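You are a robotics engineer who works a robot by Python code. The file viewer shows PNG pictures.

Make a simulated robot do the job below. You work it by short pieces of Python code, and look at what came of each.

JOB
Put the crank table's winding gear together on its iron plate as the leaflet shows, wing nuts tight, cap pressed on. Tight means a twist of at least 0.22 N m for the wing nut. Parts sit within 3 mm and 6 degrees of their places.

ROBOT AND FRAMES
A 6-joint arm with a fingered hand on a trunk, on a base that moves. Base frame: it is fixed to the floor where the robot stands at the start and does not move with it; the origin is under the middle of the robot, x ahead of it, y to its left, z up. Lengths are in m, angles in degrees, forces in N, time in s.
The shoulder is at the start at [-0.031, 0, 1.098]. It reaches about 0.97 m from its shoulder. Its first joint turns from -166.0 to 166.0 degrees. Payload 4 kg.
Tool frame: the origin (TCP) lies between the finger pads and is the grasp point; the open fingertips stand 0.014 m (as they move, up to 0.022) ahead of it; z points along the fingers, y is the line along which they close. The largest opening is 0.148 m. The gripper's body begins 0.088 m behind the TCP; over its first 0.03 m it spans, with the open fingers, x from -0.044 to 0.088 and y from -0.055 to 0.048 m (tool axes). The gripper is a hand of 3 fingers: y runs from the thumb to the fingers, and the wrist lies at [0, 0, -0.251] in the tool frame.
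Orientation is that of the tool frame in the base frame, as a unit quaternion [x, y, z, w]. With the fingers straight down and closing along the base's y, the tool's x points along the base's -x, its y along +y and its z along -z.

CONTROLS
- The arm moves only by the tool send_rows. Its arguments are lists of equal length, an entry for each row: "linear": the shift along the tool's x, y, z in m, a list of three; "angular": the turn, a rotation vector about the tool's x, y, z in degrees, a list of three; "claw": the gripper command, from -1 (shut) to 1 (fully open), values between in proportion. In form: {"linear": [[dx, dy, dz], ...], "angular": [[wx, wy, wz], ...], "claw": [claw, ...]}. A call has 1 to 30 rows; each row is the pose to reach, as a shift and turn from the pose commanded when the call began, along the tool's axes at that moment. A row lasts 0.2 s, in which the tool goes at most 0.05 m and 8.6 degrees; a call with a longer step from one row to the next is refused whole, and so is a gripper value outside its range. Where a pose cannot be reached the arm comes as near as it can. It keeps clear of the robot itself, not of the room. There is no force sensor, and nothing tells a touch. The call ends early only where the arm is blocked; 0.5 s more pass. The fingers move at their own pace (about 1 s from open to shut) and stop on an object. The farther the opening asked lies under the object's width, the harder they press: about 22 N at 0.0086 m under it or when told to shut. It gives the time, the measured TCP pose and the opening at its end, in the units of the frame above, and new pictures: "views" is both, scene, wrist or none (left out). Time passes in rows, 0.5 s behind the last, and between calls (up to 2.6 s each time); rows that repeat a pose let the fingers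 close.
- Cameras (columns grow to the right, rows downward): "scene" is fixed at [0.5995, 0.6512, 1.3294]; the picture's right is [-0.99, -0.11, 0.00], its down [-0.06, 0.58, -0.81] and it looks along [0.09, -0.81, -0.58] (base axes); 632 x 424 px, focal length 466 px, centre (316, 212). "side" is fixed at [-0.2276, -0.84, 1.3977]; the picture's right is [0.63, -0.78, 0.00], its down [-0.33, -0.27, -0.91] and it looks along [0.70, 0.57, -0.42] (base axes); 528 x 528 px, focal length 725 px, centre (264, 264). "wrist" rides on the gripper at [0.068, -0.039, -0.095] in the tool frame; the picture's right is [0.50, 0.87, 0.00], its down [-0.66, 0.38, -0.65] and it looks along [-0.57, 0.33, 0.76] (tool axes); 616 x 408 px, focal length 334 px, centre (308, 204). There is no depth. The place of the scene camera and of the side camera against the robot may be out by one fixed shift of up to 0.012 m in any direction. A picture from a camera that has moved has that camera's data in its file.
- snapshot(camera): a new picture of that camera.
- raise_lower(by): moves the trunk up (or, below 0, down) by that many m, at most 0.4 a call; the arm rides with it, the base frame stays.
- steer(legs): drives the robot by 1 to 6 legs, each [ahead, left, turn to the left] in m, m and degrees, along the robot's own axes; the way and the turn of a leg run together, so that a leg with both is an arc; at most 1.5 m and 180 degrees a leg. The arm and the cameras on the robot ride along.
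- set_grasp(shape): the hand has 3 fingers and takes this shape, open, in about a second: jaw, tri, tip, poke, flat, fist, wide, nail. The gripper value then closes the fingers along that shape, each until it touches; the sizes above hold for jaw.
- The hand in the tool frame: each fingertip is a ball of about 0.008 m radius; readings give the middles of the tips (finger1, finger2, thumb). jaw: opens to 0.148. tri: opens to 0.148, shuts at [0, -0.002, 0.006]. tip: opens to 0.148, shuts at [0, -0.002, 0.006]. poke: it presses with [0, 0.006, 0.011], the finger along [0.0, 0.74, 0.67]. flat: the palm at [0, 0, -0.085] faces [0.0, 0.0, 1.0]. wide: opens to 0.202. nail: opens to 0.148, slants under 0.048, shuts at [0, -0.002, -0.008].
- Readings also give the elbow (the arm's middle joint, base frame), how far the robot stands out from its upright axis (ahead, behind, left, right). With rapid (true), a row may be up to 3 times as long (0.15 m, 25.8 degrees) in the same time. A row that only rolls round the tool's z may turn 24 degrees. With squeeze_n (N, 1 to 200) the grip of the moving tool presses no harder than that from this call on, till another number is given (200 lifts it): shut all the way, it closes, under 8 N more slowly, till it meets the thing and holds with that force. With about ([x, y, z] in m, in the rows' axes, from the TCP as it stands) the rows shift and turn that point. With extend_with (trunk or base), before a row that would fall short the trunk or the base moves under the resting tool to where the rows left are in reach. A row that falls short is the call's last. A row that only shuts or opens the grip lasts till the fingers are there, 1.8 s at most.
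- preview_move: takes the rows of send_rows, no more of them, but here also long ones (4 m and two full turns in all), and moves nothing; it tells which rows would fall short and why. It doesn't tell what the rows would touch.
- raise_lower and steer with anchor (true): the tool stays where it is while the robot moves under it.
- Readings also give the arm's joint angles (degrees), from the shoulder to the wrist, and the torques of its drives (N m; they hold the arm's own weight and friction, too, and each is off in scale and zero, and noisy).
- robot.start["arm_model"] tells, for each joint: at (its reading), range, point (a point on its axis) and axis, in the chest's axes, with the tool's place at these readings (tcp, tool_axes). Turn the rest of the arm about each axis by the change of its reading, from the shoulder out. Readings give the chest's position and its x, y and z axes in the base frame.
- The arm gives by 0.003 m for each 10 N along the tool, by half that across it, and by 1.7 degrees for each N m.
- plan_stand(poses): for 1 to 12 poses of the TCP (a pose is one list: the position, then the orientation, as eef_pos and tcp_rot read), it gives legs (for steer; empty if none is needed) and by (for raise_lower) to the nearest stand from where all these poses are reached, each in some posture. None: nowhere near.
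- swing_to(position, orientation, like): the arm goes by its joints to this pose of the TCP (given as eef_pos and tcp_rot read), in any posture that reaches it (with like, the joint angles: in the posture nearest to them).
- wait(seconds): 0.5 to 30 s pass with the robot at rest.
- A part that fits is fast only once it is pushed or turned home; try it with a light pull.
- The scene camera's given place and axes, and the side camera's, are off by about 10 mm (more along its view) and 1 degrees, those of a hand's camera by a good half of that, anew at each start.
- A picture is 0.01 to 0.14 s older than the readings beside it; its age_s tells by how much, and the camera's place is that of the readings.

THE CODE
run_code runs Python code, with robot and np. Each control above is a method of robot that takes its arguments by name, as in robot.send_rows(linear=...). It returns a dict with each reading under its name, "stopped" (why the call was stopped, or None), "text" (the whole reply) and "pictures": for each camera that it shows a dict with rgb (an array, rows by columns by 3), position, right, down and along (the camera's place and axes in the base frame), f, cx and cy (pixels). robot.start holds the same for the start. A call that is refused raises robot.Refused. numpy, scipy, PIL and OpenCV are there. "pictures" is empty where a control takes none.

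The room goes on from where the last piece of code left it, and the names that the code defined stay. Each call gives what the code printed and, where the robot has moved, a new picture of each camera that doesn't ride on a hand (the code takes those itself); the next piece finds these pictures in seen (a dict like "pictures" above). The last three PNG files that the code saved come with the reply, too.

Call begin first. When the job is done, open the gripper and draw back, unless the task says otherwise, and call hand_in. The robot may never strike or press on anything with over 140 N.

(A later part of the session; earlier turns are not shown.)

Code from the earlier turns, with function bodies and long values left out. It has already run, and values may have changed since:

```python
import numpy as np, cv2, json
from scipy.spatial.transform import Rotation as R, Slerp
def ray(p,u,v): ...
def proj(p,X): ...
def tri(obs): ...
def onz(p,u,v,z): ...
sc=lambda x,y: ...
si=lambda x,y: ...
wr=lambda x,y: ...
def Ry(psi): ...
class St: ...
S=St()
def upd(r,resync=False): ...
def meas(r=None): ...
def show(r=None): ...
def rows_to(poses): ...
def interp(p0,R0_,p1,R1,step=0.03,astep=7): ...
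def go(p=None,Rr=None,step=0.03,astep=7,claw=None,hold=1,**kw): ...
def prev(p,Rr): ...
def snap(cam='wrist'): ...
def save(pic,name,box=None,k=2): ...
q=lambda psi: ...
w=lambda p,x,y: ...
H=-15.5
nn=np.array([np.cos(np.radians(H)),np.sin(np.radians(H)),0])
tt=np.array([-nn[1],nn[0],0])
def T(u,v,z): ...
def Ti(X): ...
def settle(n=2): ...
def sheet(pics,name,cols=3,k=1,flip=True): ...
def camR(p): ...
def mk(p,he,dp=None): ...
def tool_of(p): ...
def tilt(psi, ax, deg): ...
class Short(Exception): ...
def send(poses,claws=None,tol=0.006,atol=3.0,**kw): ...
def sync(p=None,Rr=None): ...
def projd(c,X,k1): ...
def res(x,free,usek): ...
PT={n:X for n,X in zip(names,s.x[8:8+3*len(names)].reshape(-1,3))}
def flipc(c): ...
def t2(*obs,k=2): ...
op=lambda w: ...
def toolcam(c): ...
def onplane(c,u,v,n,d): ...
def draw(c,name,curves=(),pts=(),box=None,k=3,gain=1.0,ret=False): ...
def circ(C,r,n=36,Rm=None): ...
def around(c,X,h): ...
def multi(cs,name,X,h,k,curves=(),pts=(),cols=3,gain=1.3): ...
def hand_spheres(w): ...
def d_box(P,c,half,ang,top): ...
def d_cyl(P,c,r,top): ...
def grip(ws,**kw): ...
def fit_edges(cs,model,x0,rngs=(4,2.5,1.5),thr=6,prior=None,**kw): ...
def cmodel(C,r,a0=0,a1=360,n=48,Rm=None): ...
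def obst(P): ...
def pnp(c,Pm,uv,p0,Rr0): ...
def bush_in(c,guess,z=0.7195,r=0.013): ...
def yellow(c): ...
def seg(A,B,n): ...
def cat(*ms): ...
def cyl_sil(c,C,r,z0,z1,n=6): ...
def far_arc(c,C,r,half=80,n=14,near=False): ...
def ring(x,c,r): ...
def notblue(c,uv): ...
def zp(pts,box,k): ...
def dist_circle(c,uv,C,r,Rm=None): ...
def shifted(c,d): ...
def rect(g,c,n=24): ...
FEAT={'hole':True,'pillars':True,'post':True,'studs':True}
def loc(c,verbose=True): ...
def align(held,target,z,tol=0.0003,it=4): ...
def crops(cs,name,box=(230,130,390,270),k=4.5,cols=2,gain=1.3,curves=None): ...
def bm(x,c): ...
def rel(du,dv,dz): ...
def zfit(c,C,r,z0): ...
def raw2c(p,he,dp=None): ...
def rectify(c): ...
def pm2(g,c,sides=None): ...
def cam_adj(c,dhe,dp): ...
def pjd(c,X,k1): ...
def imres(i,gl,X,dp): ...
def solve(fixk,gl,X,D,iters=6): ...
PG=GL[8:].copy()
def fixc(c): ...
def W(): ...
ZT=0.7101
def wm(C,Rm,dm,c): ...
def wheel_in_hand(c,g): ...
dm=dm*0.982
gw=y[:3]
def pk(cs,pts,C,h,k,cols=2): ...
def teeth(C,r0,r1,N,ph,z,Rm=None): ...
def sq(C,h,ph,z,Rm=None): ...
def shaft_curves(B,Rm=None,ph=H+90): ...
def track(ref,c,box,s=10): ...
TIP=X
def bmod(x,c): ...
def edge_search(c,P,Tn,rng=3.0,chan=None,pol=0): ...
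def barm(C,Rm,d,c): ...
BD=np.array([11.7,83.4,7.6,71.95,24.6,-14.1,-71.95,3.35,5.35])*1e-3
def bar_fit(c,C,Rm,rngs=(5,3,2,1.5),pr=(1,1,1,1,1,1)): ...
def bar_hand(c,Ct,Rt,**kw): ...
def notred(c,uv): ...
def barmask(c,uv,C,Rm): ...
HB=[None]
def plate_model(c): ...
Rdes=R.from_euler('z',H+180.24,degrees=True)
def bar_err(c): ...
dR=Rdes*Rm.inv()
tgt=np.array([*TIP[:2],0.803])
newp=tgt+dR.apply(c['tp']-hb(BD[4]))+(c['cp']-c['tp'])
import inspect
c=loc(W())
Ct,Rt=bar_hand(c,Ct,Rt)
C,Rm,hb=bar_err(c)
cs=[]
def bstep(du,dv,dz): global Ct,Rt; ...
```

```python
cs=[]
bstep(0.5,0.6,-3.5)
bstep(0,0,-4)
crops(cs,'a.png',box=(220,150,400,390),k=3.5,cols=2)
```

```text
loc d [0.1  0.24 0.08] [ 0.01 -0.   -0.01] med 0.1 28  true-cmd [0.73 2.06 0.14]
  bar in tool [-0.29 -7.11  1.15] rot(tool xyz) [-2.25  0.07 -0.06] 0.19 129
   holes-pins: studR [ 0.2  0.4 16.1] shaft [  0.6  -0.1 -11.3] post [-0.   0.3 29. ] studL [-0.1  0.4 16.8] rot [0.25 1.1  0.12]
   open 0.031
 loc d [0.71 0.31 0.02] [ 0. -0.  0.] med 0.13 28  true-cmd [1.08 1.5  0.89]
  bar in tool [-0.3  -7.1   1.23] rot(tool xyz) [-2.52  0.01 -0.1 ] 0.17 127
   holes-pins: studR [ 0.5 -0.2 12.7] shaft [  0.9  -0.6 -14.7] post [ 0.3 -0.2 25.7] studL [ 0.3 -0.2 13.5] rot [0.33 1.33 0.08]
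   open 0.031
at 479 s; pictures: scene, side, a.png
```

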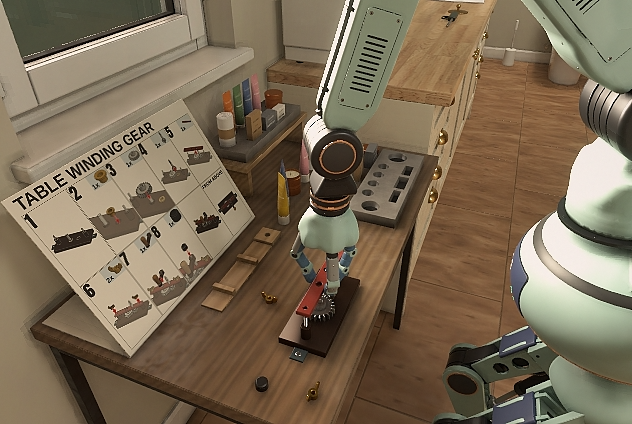

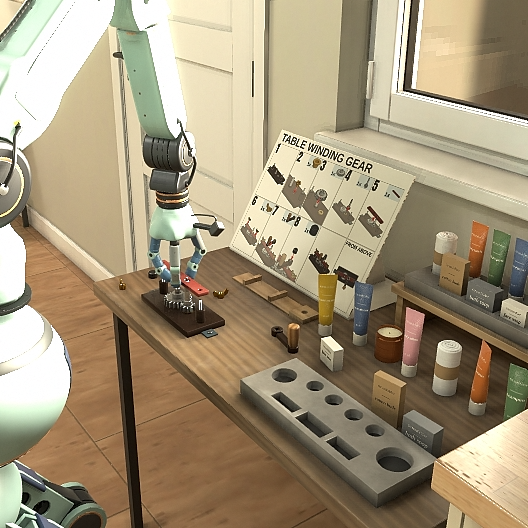

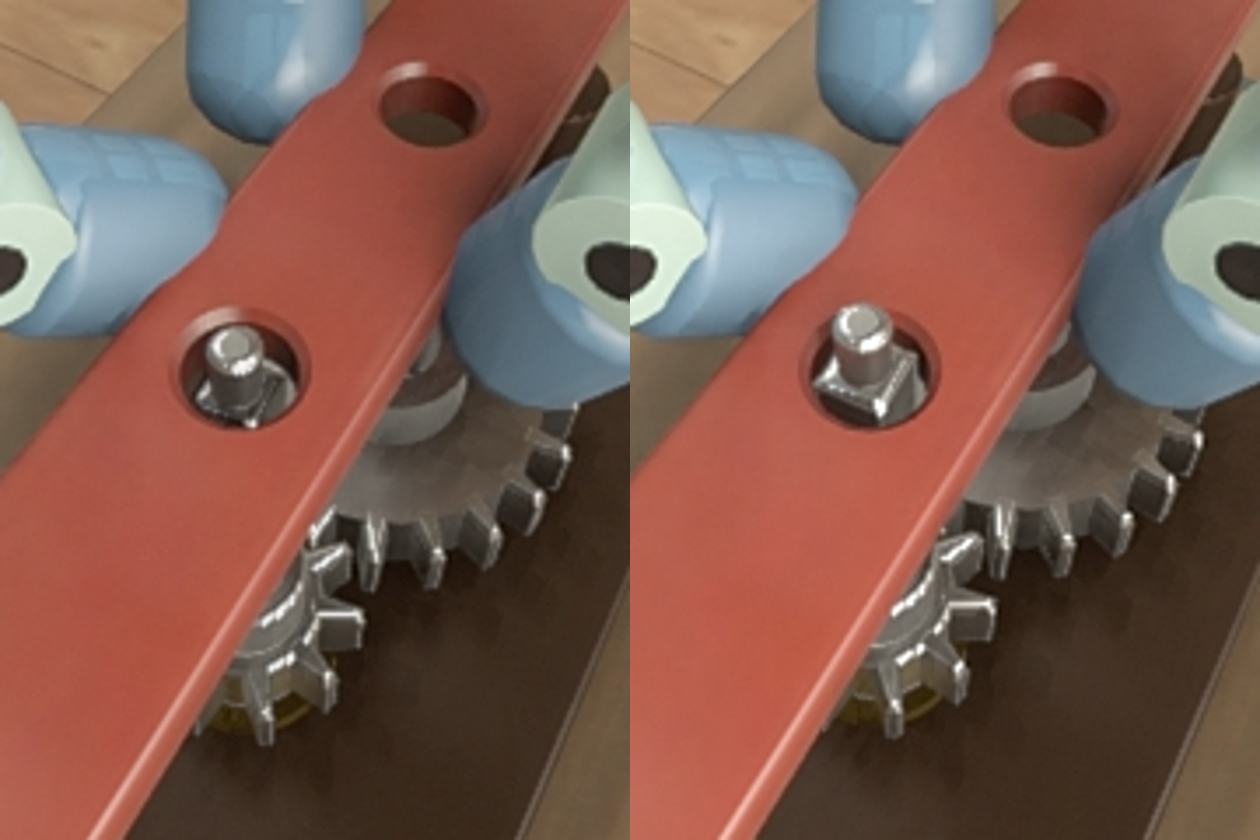

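```python
cs=[]
bstep(-0.4,0.2,-4)
bstep(0,0,-4)
bstep(0,0,-3)
crops(cs,'a.png',box=(140,70,460,408),k=1.6,cols=3)
```

```text
loc d [-0.23 -0.85 -0.03] [-0.  0.  0.] med 0.13 24  true-cmd [0.59 1.08 1.24]
  bar in tool [-0.26 -7.07  1.29] rot(tool xyz) [-2.85 -0.13 -0.13] 0.2 129
   holes-pins: studR [-0.4 -0.4  8.7] shaft [ -0.1  -0.8 -18.5] post [-0.7 -0.4 22. ] studL [-0.8 -0.4 10.1] rot [0.57 1.77 0.17]
   open 0.031
 loc d [-0.65 -0.07  0.16] [ 0.    0.01 -0.01] med 0.09 25  true-cmd [1.41 1.59 1.76]
  bar in tool [-0.28 -7.08  1.18] rot(tool xyz) [-2.87 -0.01 -0.09] 0.28 126
   holes-pins: studR [0.4 0.1 5.6] shaft [  0.7  -0.3 -21.8] post [ 0.2  0.1 18.6] studL [0.1 0.1 6.5] rot [0.36 1.69 0.12]
   open 0.031
 loc d [-0.01  0.13  0.93] [ 0. -0.  0.] med 0.07 30  true-cmd [1.23 1.57 0.33]
  bar in tool [-0.19 -7.12  1.19] rot(tool xyz) [-2.94 -0.07 -0.12] 0.2 118
   holes-pins: studR [0.3 0.  1.1] shaft [  0.6  -0.5 -26.3] post [ 0.  -0.  14.2] studL [-0.1  0.   2.1] rot [0.4  1.81 0.13]
   open 0.031
at 481 s; pictures: scene, side, a.png
```

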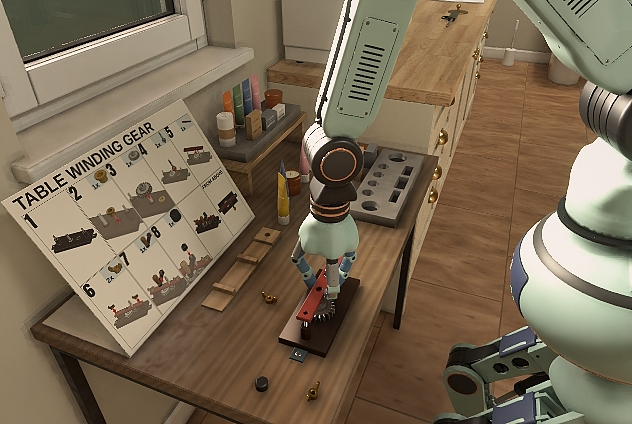

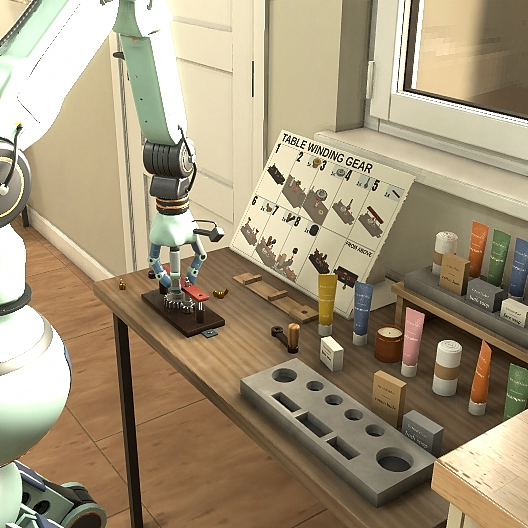

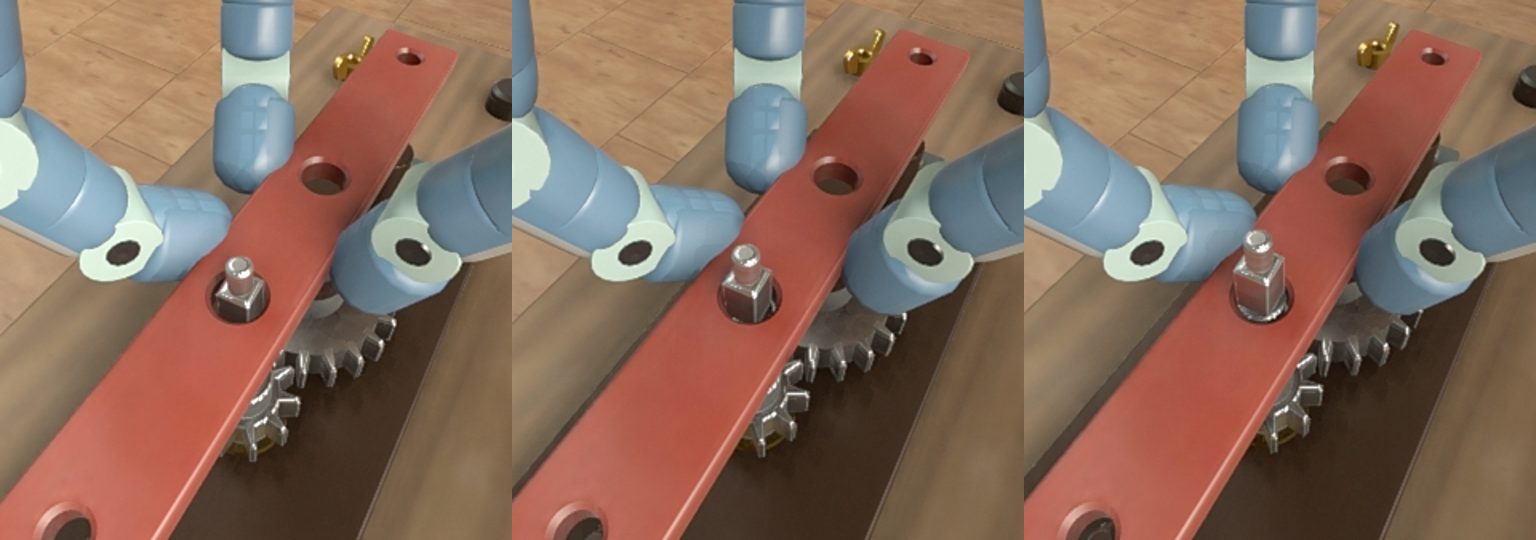

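```python
cs=[]
bstep(-0.2,0,-3.5)
bstep(0,0,-4)
crops(cs,'a.png',box=(140,70,460,408),k=2.2,cols=2)
```

```text
loc d [1.33 0.79 1.2 ] [ 0.01 -0.   -0.01] med 0.15 32  true-cmd [0.93 1.17 0.77]
  bar in tool [-0.21 -7.12  1.21] rot(tool xyz) [-2.9   0.07 -0.19] 0.26 121
   holes-pins: studR [-0.1 -0.4 -1.8] shaft [  0.1  -0.8 -29.3] post [-0.5 -0.4 11.1] studL [-0.7 -0.4 -1.1] rot [0.27 1.7  0.23]
   open 0.031
 loc d [-0.56  0.01 -0.07] [0. 0. 0.] med 0.16 30  true-cmd [0.66 1.12 0.38]
  bar in tool [-0.23 -7.15  1.24] rot(tool xyz) [-2.97 -0.19  0.02] 0.17 114
   holes-pins: studR [-0.7 -0.4 -6.6] shaft [ -0.2  -0.8 -33.8] post [-0.7 -0.4  6.7] studL [-0.6 -0.4 -5.2] rot [ 0.55  1.86 -0.01]
   open 0.031
at 483 s; pictures: scene, side, a.png
```

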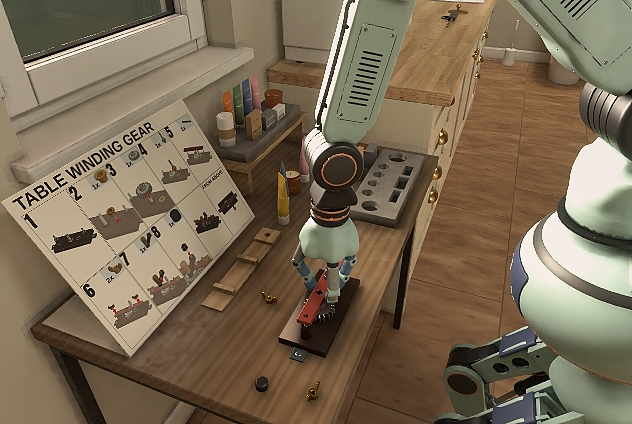

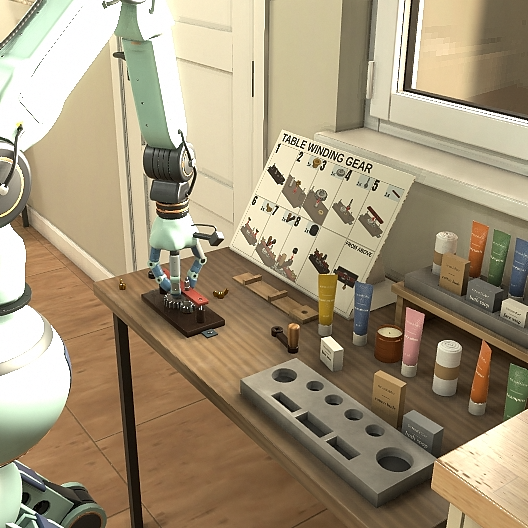

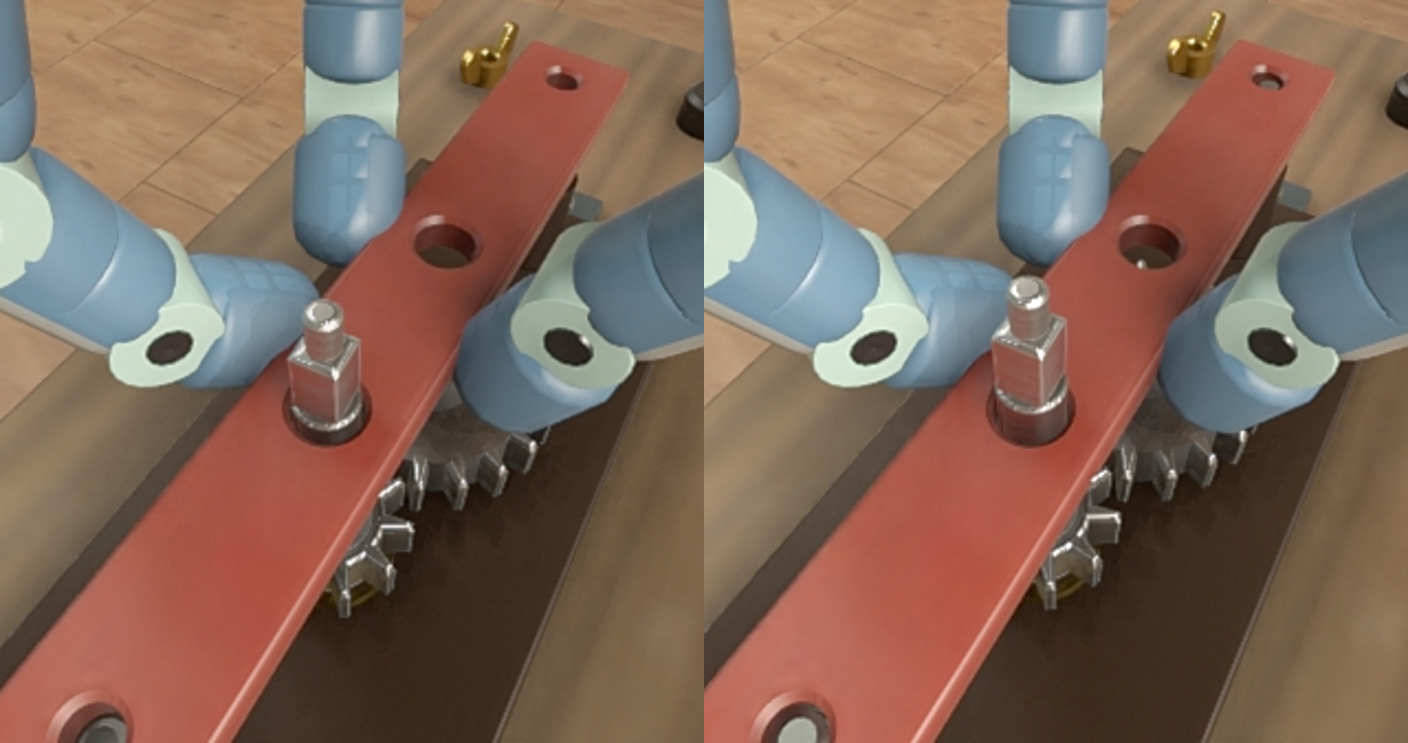

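```python
cs=[]
bstep(0.3,0.2,-5)
bstep(0,0,-4)
bstep(0,0,-3)
print(S.last['joint_torques'] if 'joint_torques' in S.last else list(S.last))
crops(cs[1:],'a.png',box=(140,70,460,408),k=2.2,cols=2)
```

```text
loc d [-0.49  0.52  0.68] [ 0.01  0.   -0.  ] med 0.12 26  true-cmd [1.16 1.21 0.99]
  bar in tool [ 0.95 -7.77 -0.11] rot(tool xyz) [-2.62  0.48 -0.31] 0.24 100
   holes-pins: studR [ 1.2 -1.4 -8.7] shaft [  1.4  -1.8 -36.5] post [ 0.7 -1.4  3.5] studL [ 0.5 -1.4 -9.1] rot [-0.15  1.37  0.28]
   open 0.031
 loc d [-0.34 -0.46  0.44] [-0.    0.01 -0.01] med 0.1 25  true-cmd [1.21 1.46 0.57]
  bar in tool [ 0.93 -7.76  0.04] rot(tool xyz) [-3.34  0.46 -0.24] 0.19 94
   holes-pins: studR [  1.   -1.1 -13.4] shaft [  1.3  -1.6 -41.2] post [ 0.6 -1.1 -1. ] studL [  0.5  -1.1 -13.6] rot [-0.1   2.18  0.22]
   open 0.031
 loc d [ 0.91 -0.19 -1.06] [-0.01 -0.   -0.  ] med 0.11 29  true-cmd [0.82 1.47 0.71]
  bar in tool [ 0.84 -8.05  0.02] rot(tool xyz) [-6.2   1.08 -0.69] 0.22 88
   holes-pins: studR [  1.2  -1.1 -15.4] shaft [  1.   -1.6 -43.7] post [-0.  -1.1 -4. ] studL [ -0.7  -1.1 -17.3] rot [-0.82  5.07  0.71]
   open 0.0309
['stopped', 'text', 'time_s', 'eef_pos', 'tcp_rot', 'opening', 'shape', 'fingertips', 'joint angles', 'joint torques', 'elbow', "joints allow a turn about the tool's z of", 'trunk travel left (down, up)', 'robot x, y, heading', 'stands out', 'chest position', 'chest axes', 'pictures']
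at 485 s; pictures: scene, side, a.png
```

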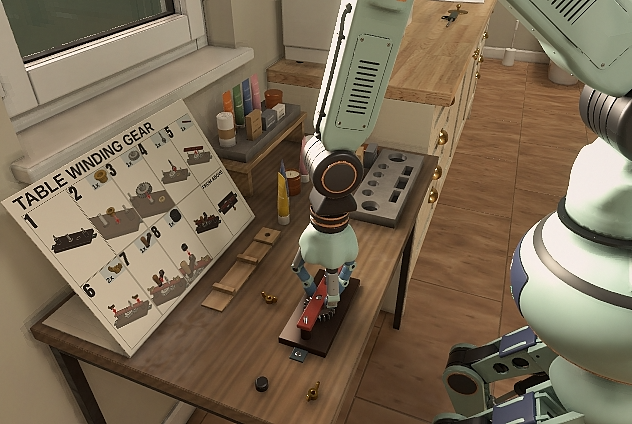

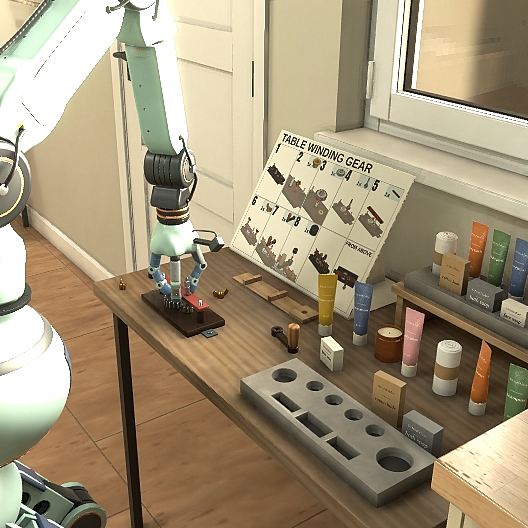

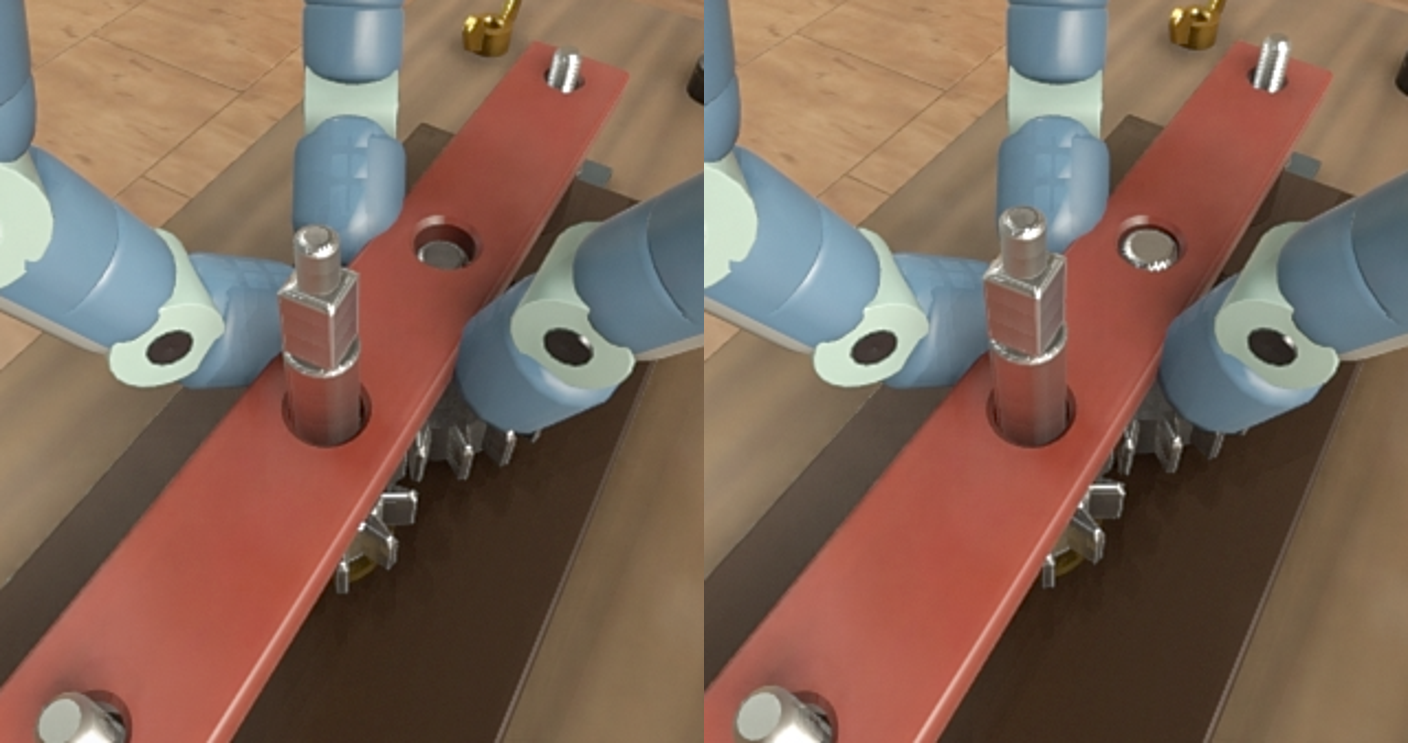

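```python
cs=[cs[-1]]
print(Ti(S.p), S.last['joint torques'])
for dz in (-2,-2):
    go(S.p+np.array([0,0,dz*1e-3]),S.R,step=0.003,hold=1)
    c=loc(W()); cs.append(c); print(Ti(c['tp']), S.last['joint torques'], S.last['opening'])
crops(cs[1:],'a.png',box=(140,70,460,408),k=2.2,cols=2)
```

```text
[0.6105 0.2385 0.7603] [-1.64, -18.34, 1.62, -1.48, -0.11, -0.31, 0.25]
 loc d [ 0.06 -0.11  0.44] [-0.    0.   -0.02] med 0.11 24  true-cmd [0.97 1.43 1.01]
[0.6115 0.2399 0.7593] [-1.15, -18.3, 1.51, -1.83, -0.24, -0.26, 0.16] 0.0309
 loc d [ 0.31 -0.09 -0.05] [-0.01 -0.   -0.02] med 0.1 23  true-cmd [1.05 1.29 2.49]
[0.6115 0.2398 0.7588] [-1.02, -17.2, 2.04, -1.23, -0.22, -0.29, 0.19] 0.0309
at 486 s; pictures: scene, side, a.png
```

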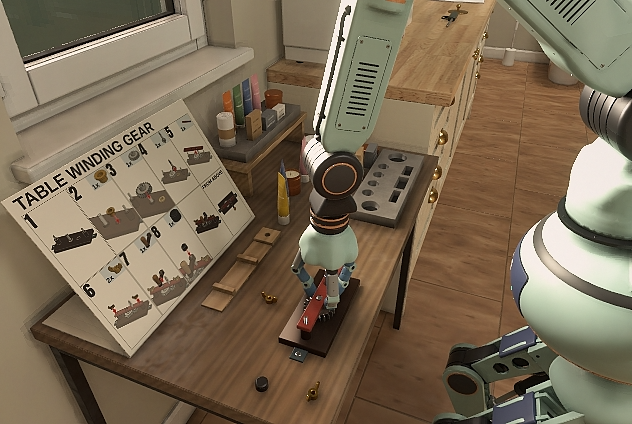

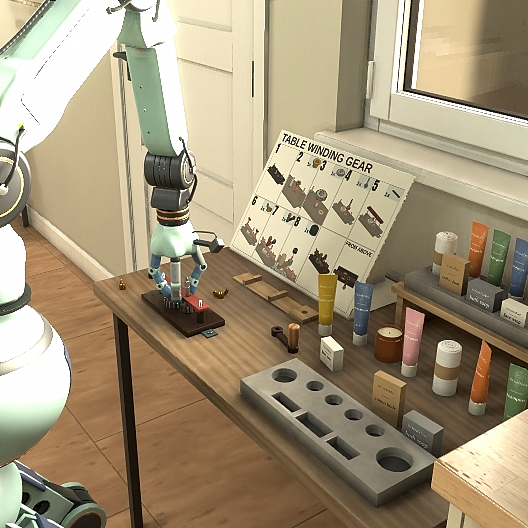

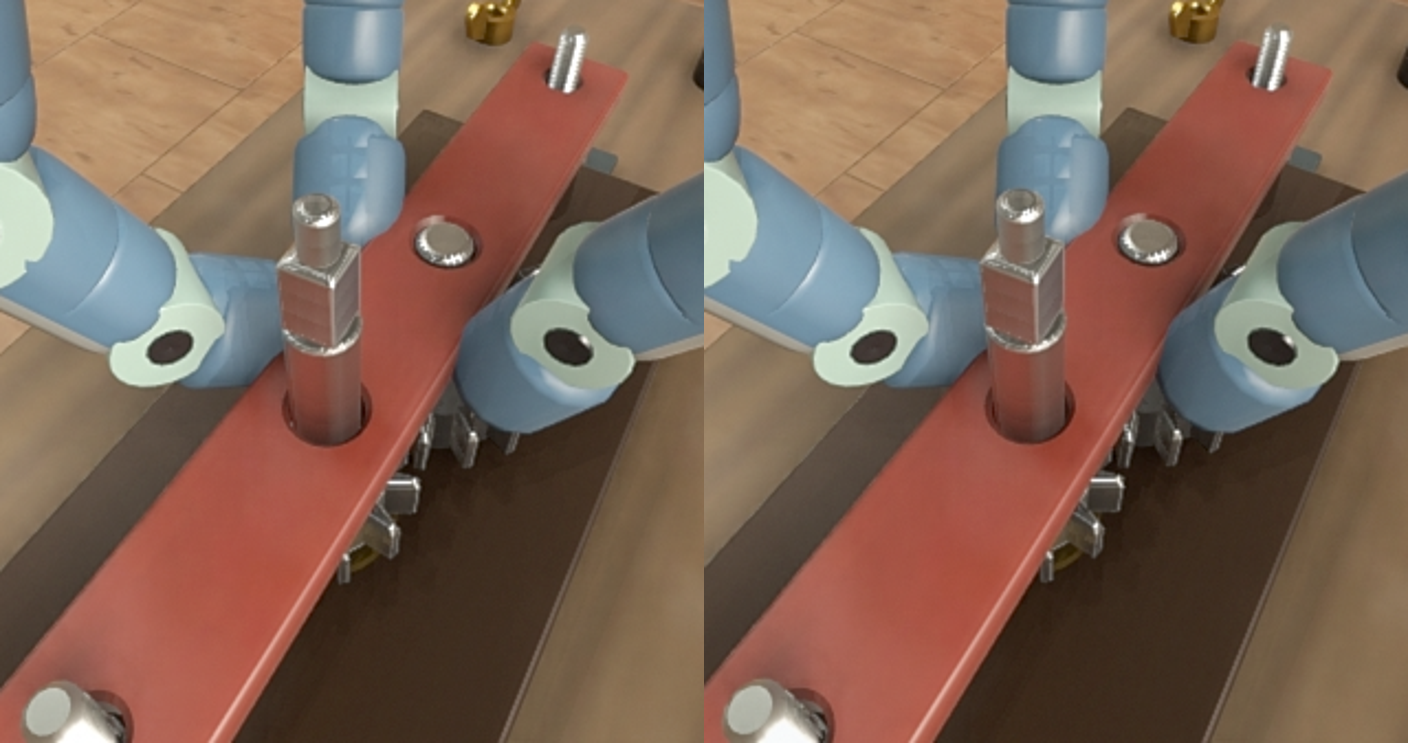

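```python
go(S.p+np.array([0,0,-0.0015]),S.R,step=0.003,hold=1)
c=loc(W()); print(Ti(c['tp']), S.last['joint torques'], S.last['opening']); cs=[c]
go(S.p+np.array([0,0,0.002]),S.R,step=0.003,hold=1)
grip([0.032,0.036,0.042,0.055,0.055])
c=loc(W()); cs.append(c)
go(S.p+np.array([0,0,0.06]),S.R,step=0.012,hold=1)
c=loc(W()); cs.append(c)
crops(cs,'a.png',box=(140,70,460,408),k=1.6,cols=3)
save(c,'b.png',None,2)
```

```text
loc d [0.6  0.25 0.32] [-0.   -0.   -0.02] med 0.06 25  true-cmd [0.84 1.53 3.03]
[0.6113 0.24   0.7578] [-1.24, -14.42, 1.54, 0.55, -0.23, 0.17, 0.17] 0.0311
 loc d [-0.65 -0.11  0.46] [0.01 0.01 0.  ] med 0.14 35  true-cmd [0.91 1.9  0.66]
 loc d [-0.6   0.    0.12] [ 0.   -0.    0.02] med 0.33 33  true-cmd [-0.    1.71  0.98]
at 490 s; pictures: scene, side, a.png, b.png
```

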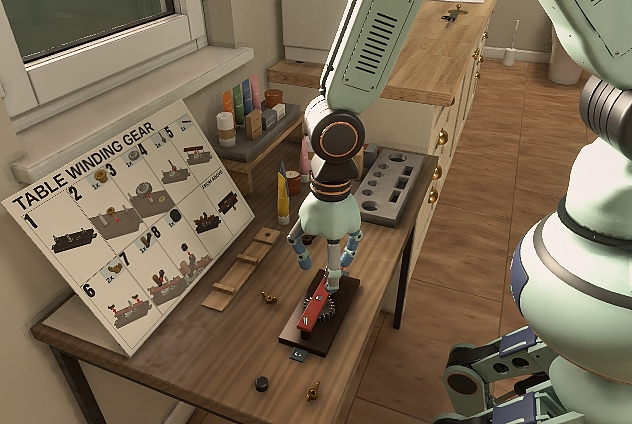

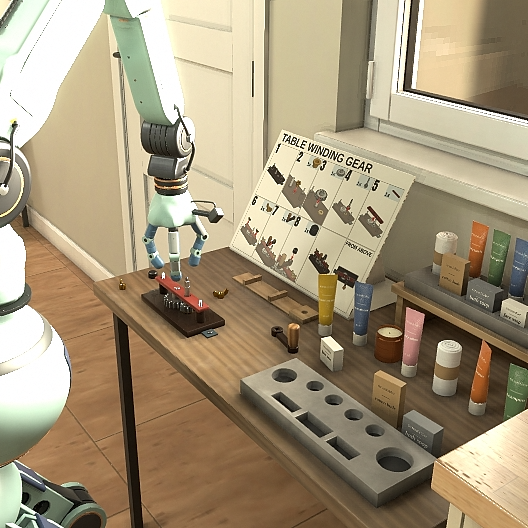

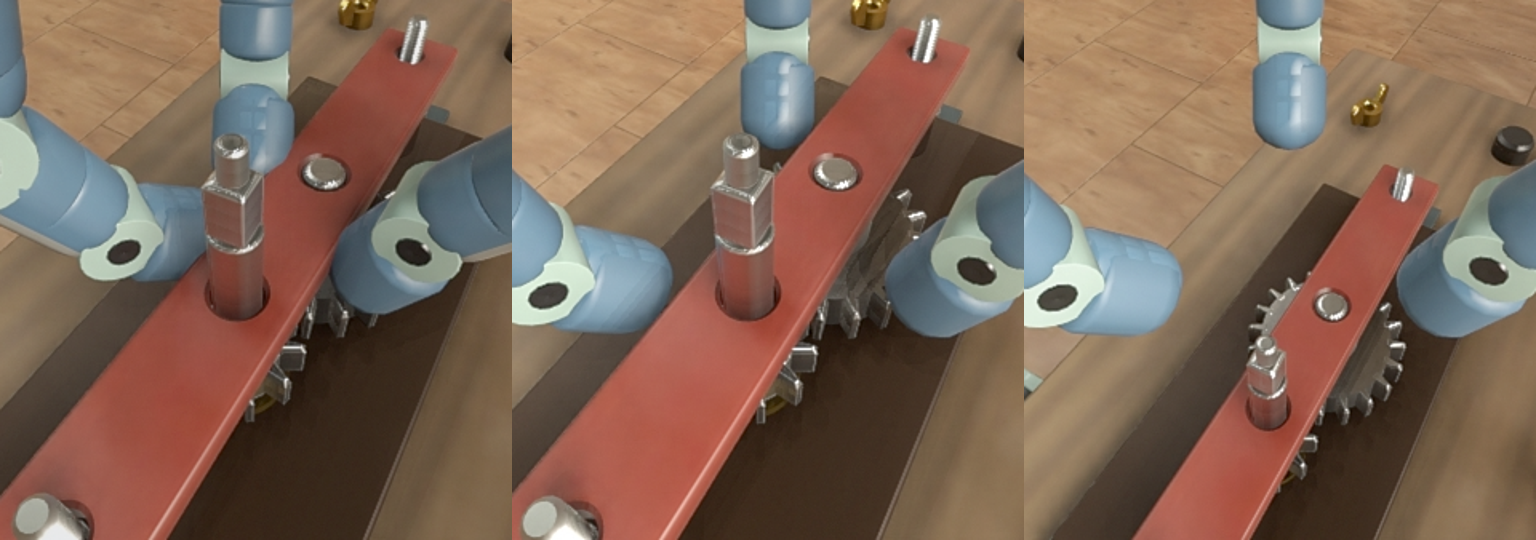

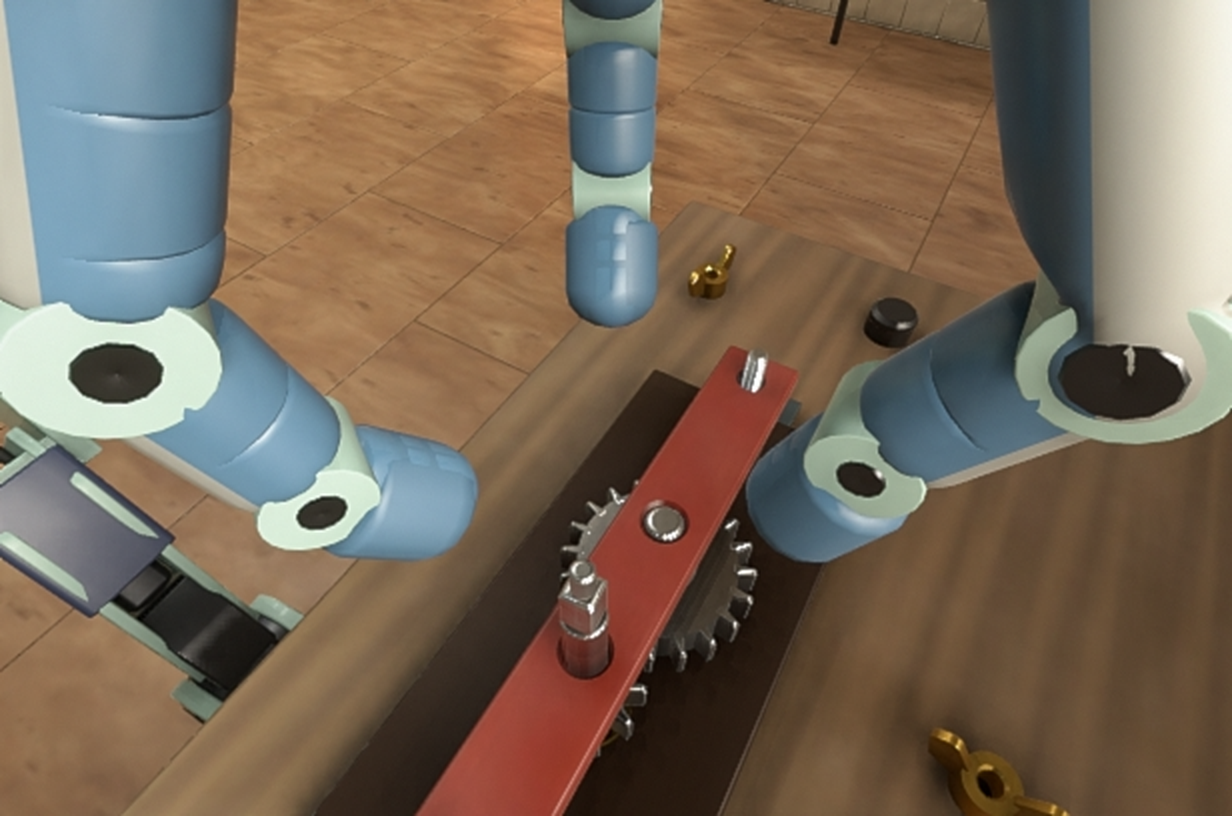

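```python
print(HB); print({k:(v if not callable(v) else 'fn') for k,v in FEAT.items()})
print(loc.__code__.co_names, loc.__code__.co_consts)
N1=T(0.708,0.263,0.715)
go(T(0.66,0.25,0.84),S.R)
cn=[]
go(T(0.708,0.263,0.775),74.5,claw=op(0.07))
for ps in (74.5,14.5,-45.5,-105.5,-165.5):
    go(S.p,ps,astep=20)
    cn.append(W())
multi(cn,'a.png',N1,45,5,cols=3)
sheet(cn,'b.png',cols=3,k=0.8,flip=False)
```

```text
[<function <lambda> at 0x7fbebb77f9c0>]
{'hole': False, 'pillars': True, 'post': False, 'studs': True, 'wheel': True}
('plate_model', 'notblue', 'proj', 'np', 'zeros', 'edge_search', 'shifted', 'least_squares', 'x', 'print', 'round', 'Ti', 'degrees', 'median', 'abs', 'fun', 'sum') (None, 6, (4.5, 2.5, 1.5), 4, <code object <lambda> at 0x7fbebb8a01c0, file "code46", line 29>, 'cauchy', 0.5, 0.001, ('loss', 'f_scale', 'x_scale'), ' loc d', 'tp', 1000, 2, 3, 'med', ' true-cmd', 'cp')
at 497 s; pictures: scene, side, a.png, b.png
```

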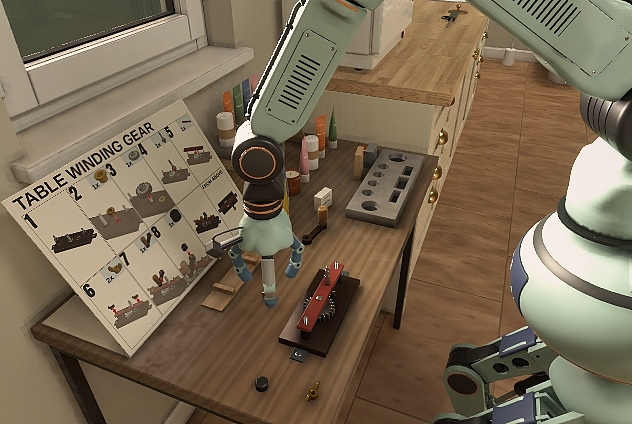

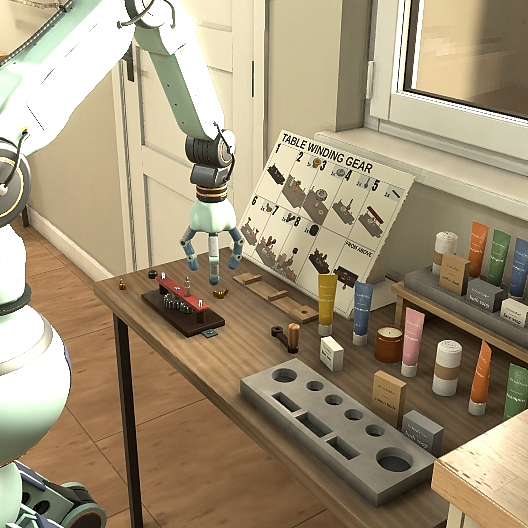

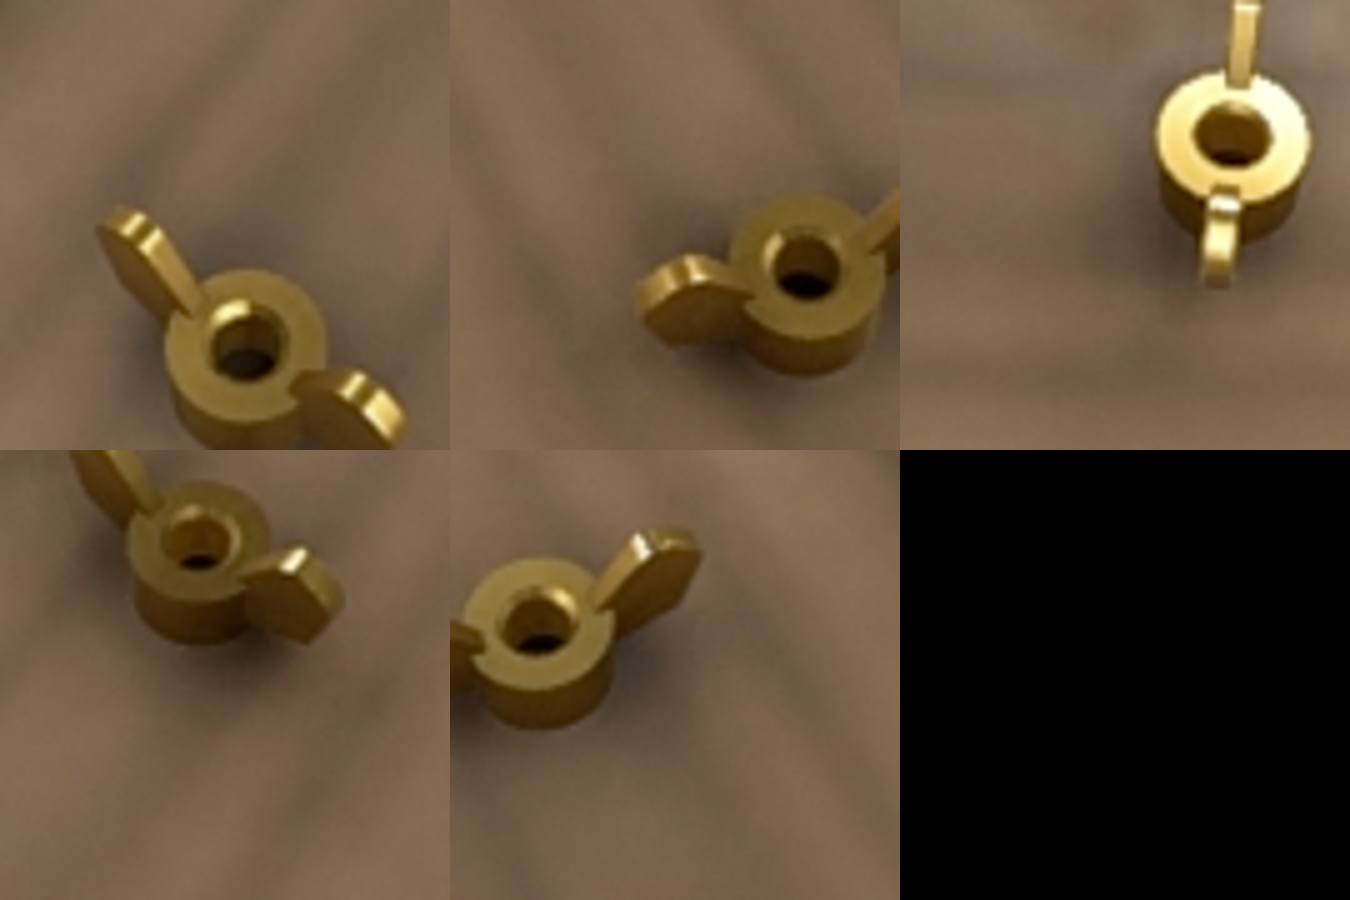

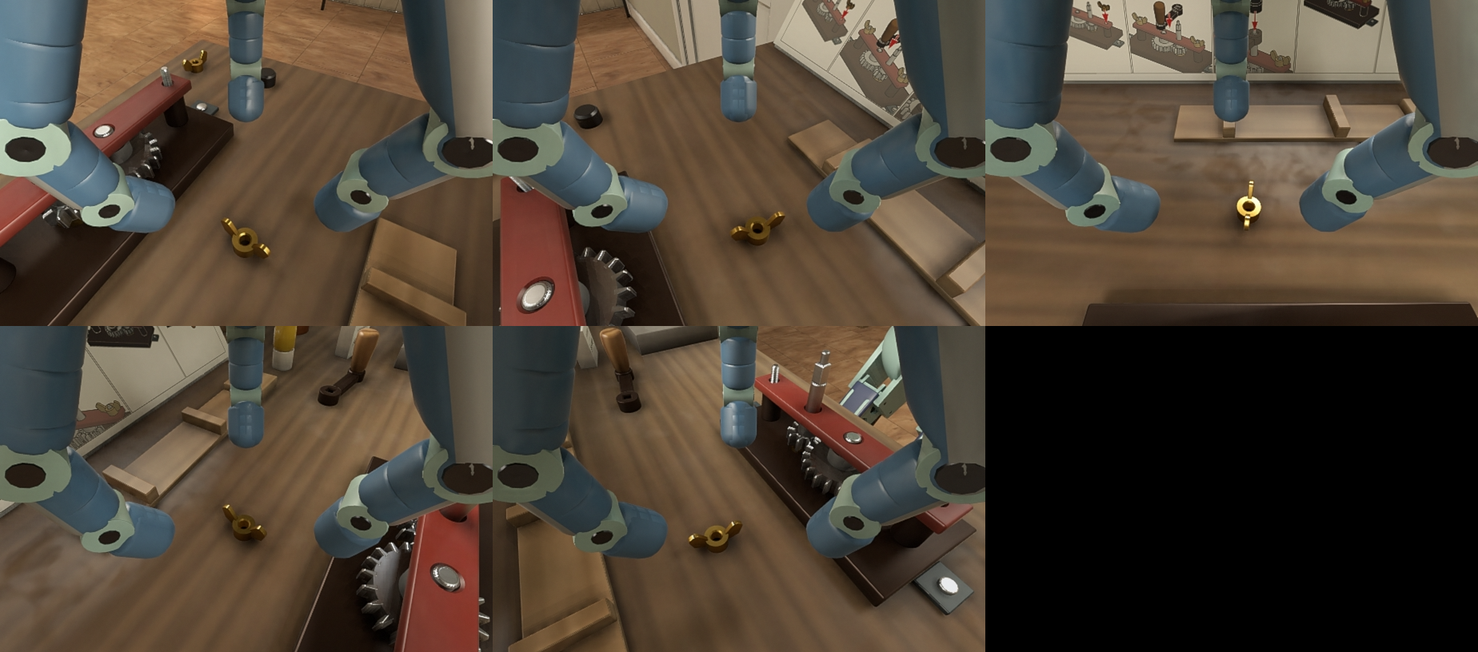

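```python
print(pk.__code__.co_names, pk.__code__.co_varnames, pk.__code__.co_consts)
X=pk(cn,[(246,346),(806,264),(1232,135),(199,540),(539,620)],N1,45,5,cols=3)
print(X)
N1=np.array(X[0] if isinstance(X,tuple) else X)
multi(cn,'a.png',N1,45,5.5,curves=[circ(N1,0.0075),circ(N1*[1,1,0]+[0,0,ZT],0.0075)],cols=3,gain=1.6)
```

```text
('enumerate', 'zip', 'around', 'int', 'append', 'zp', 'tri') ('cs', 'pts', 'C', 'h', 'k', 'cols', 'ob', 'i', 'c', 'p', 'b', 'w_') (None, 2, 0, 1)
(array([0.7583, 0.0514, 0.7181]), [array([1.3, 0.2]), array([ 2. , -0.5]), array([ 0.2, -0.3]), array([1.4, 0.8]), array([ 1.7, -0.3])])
at 497 s; pictures: a.png
```

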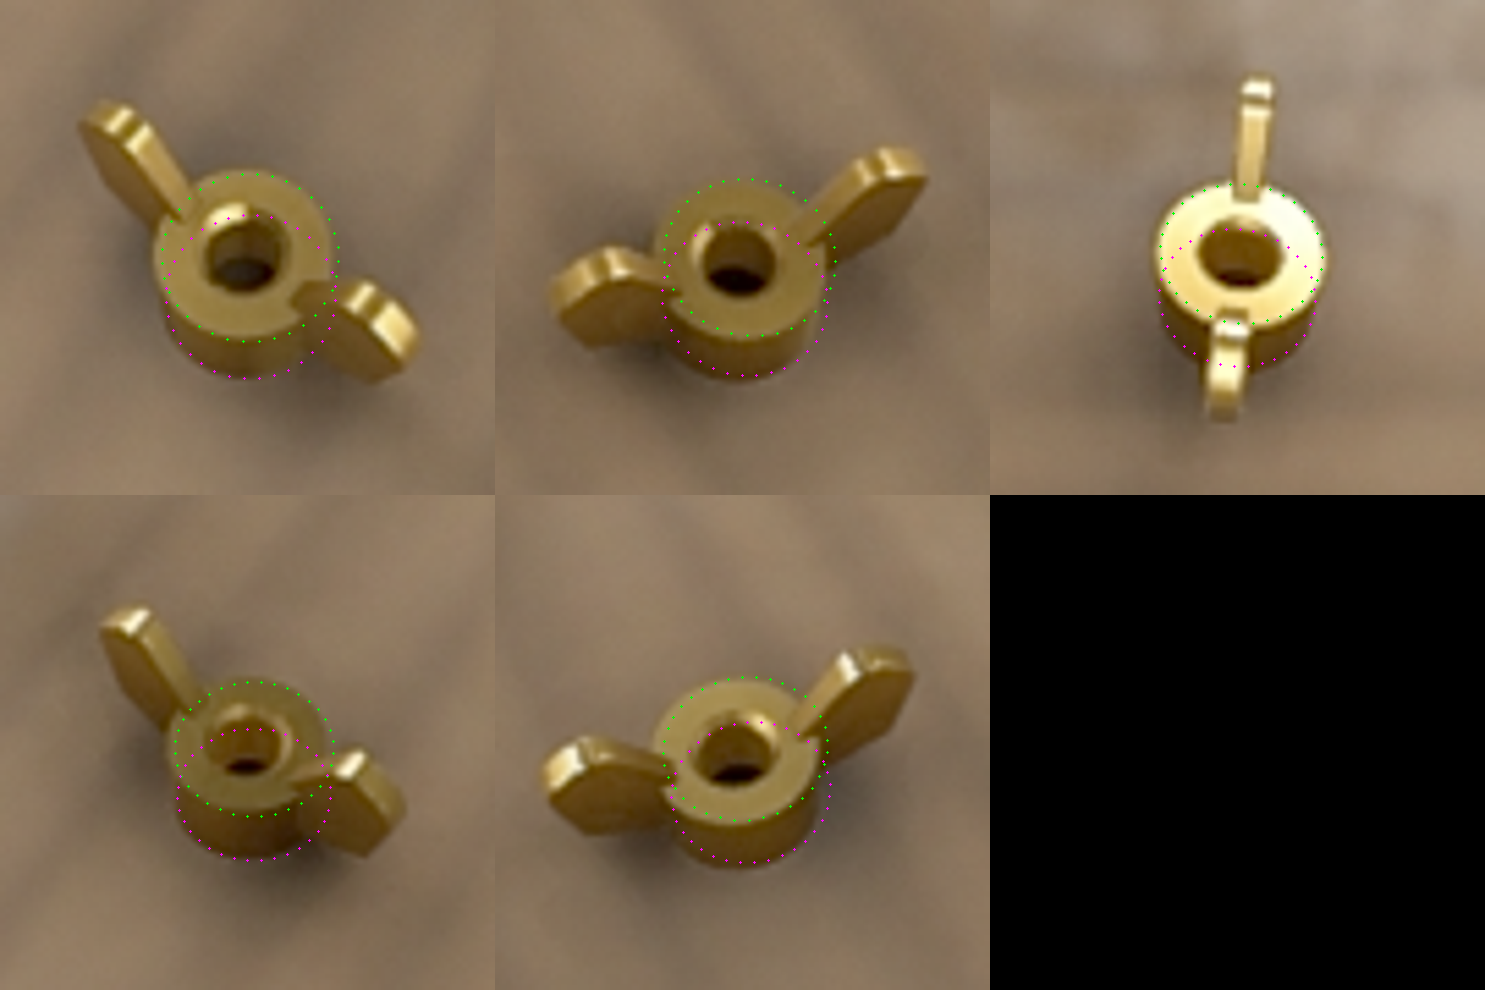

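```python
print(Ti(N1))
def pkr(cs,pts,C,h,k,cols=3):
    out=[]
    w_=int(2*h*k)
    for (x,y) in pts:
        i=int(y//w_)*cols+int(x//w_); c=cs[i]
        b=around(c,C,h)
        uv=zp([(x%w_,y%w_)],b,k)[0]
        out.append((c,uv))
    return out
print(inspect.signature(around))
# wing tips
for pts in ([(88,118),(553,290),(1222,405),(400,800),(910,668)],[(412,335),(920,168),(1257,88),(108,622),(548,780)]):
    X=pk(cn,pts,N1,45,5.5,cols=3); d=Ti(X[0])-Ti(N1); print(d*1e3, np.degrees(np.arctan2(d[1],d[0])), (X[0][2]-ZT)*1e3, X[1])
print(hand_spheres(0.02))
```

```text
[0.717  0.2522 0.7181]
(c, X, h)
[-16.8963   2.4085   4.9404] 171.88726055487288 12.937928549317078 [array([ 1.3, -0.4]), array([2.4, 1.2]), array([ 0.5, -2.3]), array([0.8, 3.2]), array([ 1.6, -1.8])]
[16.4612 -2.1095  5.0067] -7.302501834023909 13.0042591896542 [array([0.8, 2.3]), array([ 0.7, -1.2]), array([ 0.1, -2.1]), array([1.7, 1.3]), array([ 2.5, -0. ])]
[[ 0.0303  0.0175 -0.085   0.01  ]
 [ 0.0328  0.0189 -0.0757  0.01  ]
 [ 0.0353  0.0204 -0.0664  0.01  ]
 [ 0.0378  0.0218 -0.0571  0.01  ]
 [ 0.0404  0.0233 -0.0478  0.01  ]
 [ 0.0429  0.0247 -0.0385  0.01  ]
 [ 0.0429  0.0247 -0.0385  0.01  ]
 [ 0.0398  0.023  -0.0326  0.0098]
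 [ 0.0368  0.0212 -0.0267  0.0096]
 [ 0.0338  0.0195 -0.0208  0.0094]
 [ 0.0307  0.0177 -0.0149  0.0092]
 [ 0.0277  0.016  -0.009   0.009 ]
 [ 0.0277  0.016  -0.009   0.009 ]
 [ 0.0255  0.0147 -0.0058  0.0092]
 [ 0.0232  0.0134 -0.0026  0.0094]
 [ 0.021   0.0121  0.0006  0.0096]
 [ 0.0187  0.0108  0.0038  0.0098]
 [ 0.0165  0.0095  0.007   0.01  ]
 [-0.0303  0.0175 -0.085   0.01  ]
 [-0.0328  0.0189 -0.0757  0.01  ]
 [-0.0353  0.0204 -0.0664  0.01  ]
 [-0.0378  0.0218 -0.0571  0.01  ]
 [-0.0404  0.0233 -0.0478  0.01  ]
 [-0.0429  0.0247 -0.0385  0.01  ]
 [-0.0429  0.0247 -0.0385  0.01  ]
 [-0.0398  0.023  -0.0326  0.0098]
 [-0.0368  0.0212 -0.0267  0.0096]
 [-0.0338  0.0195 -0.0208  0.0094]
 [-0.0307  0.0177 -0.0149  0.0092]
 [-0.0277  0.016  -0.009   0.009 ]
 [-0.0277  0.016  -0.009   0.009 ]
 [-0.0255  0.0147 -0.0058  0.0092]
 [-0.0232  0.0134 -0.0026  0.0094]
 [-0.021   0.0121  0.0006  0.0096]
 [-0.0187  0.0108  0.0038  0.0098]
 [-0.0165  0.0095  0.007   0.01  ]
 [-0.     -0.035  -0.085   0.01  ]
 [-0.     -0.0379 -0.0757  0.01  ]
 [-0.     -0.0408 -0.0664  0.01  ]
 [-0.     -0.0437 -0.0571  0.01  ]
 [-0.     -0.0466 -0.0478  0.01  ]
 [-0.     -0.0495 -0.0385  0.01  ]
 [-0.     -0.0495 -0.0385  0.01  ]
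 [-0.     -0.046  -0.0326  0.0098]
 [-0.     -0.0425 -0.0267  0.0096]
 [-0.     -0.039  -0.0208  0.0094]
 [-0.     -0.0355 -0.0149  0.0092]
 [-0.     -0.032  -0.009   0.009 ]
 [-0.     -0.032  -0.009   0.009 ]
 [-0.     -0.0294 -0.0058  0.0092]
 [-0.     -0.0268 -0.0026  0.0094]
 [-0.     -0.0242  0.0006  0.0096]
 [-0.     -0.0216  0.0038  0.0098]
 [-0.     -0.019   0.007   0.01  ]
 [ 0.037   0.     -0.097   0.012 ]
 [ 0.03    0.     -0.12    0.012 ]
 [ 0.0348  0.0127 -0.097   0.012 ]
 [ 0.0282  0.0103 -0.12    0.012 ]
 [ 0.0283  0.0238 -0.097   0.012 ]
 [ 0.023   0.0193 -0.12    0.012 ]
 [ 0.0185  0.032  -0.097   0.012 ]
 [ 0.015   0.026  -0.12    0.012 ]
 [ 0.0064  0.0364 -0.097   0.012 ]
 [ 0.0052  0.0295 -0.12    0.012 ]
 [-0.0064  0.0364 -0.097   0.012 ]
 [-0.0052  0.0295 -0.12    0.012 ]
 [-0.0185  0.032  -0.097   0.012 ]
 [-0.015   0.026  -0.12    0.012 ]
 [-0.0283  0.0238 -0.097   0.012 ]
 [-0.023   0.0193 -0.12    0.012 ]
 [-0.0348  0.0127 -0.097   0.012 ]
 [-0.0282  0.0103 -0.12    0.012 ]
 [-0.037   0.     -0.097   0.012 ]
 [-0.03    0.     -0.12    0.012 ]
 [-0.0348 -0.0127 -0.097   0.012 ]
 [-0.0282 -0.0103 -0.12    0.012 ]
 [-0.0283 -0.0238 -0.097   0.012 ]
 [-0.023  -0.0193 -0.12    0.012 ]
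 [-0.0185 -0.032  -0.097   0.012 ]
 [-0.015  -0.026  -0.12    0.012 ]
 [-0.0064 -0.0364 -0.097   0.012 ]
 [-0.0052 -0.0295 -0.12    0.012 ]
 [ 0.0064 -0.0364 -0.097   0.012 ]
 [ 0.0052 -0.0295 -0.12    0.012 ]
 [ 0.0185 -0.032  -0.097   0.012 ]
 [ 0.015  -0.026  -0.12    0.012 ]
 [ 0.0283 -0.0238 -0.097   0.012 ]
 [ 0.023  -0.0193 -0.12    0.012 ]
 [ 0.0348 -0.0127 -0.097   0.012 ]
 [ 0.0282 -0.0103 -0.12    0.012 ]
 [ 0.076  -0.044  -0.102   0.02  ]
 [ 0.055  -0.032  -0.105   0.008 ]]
at 497 s; pictures: none, as the robot has not moved
```

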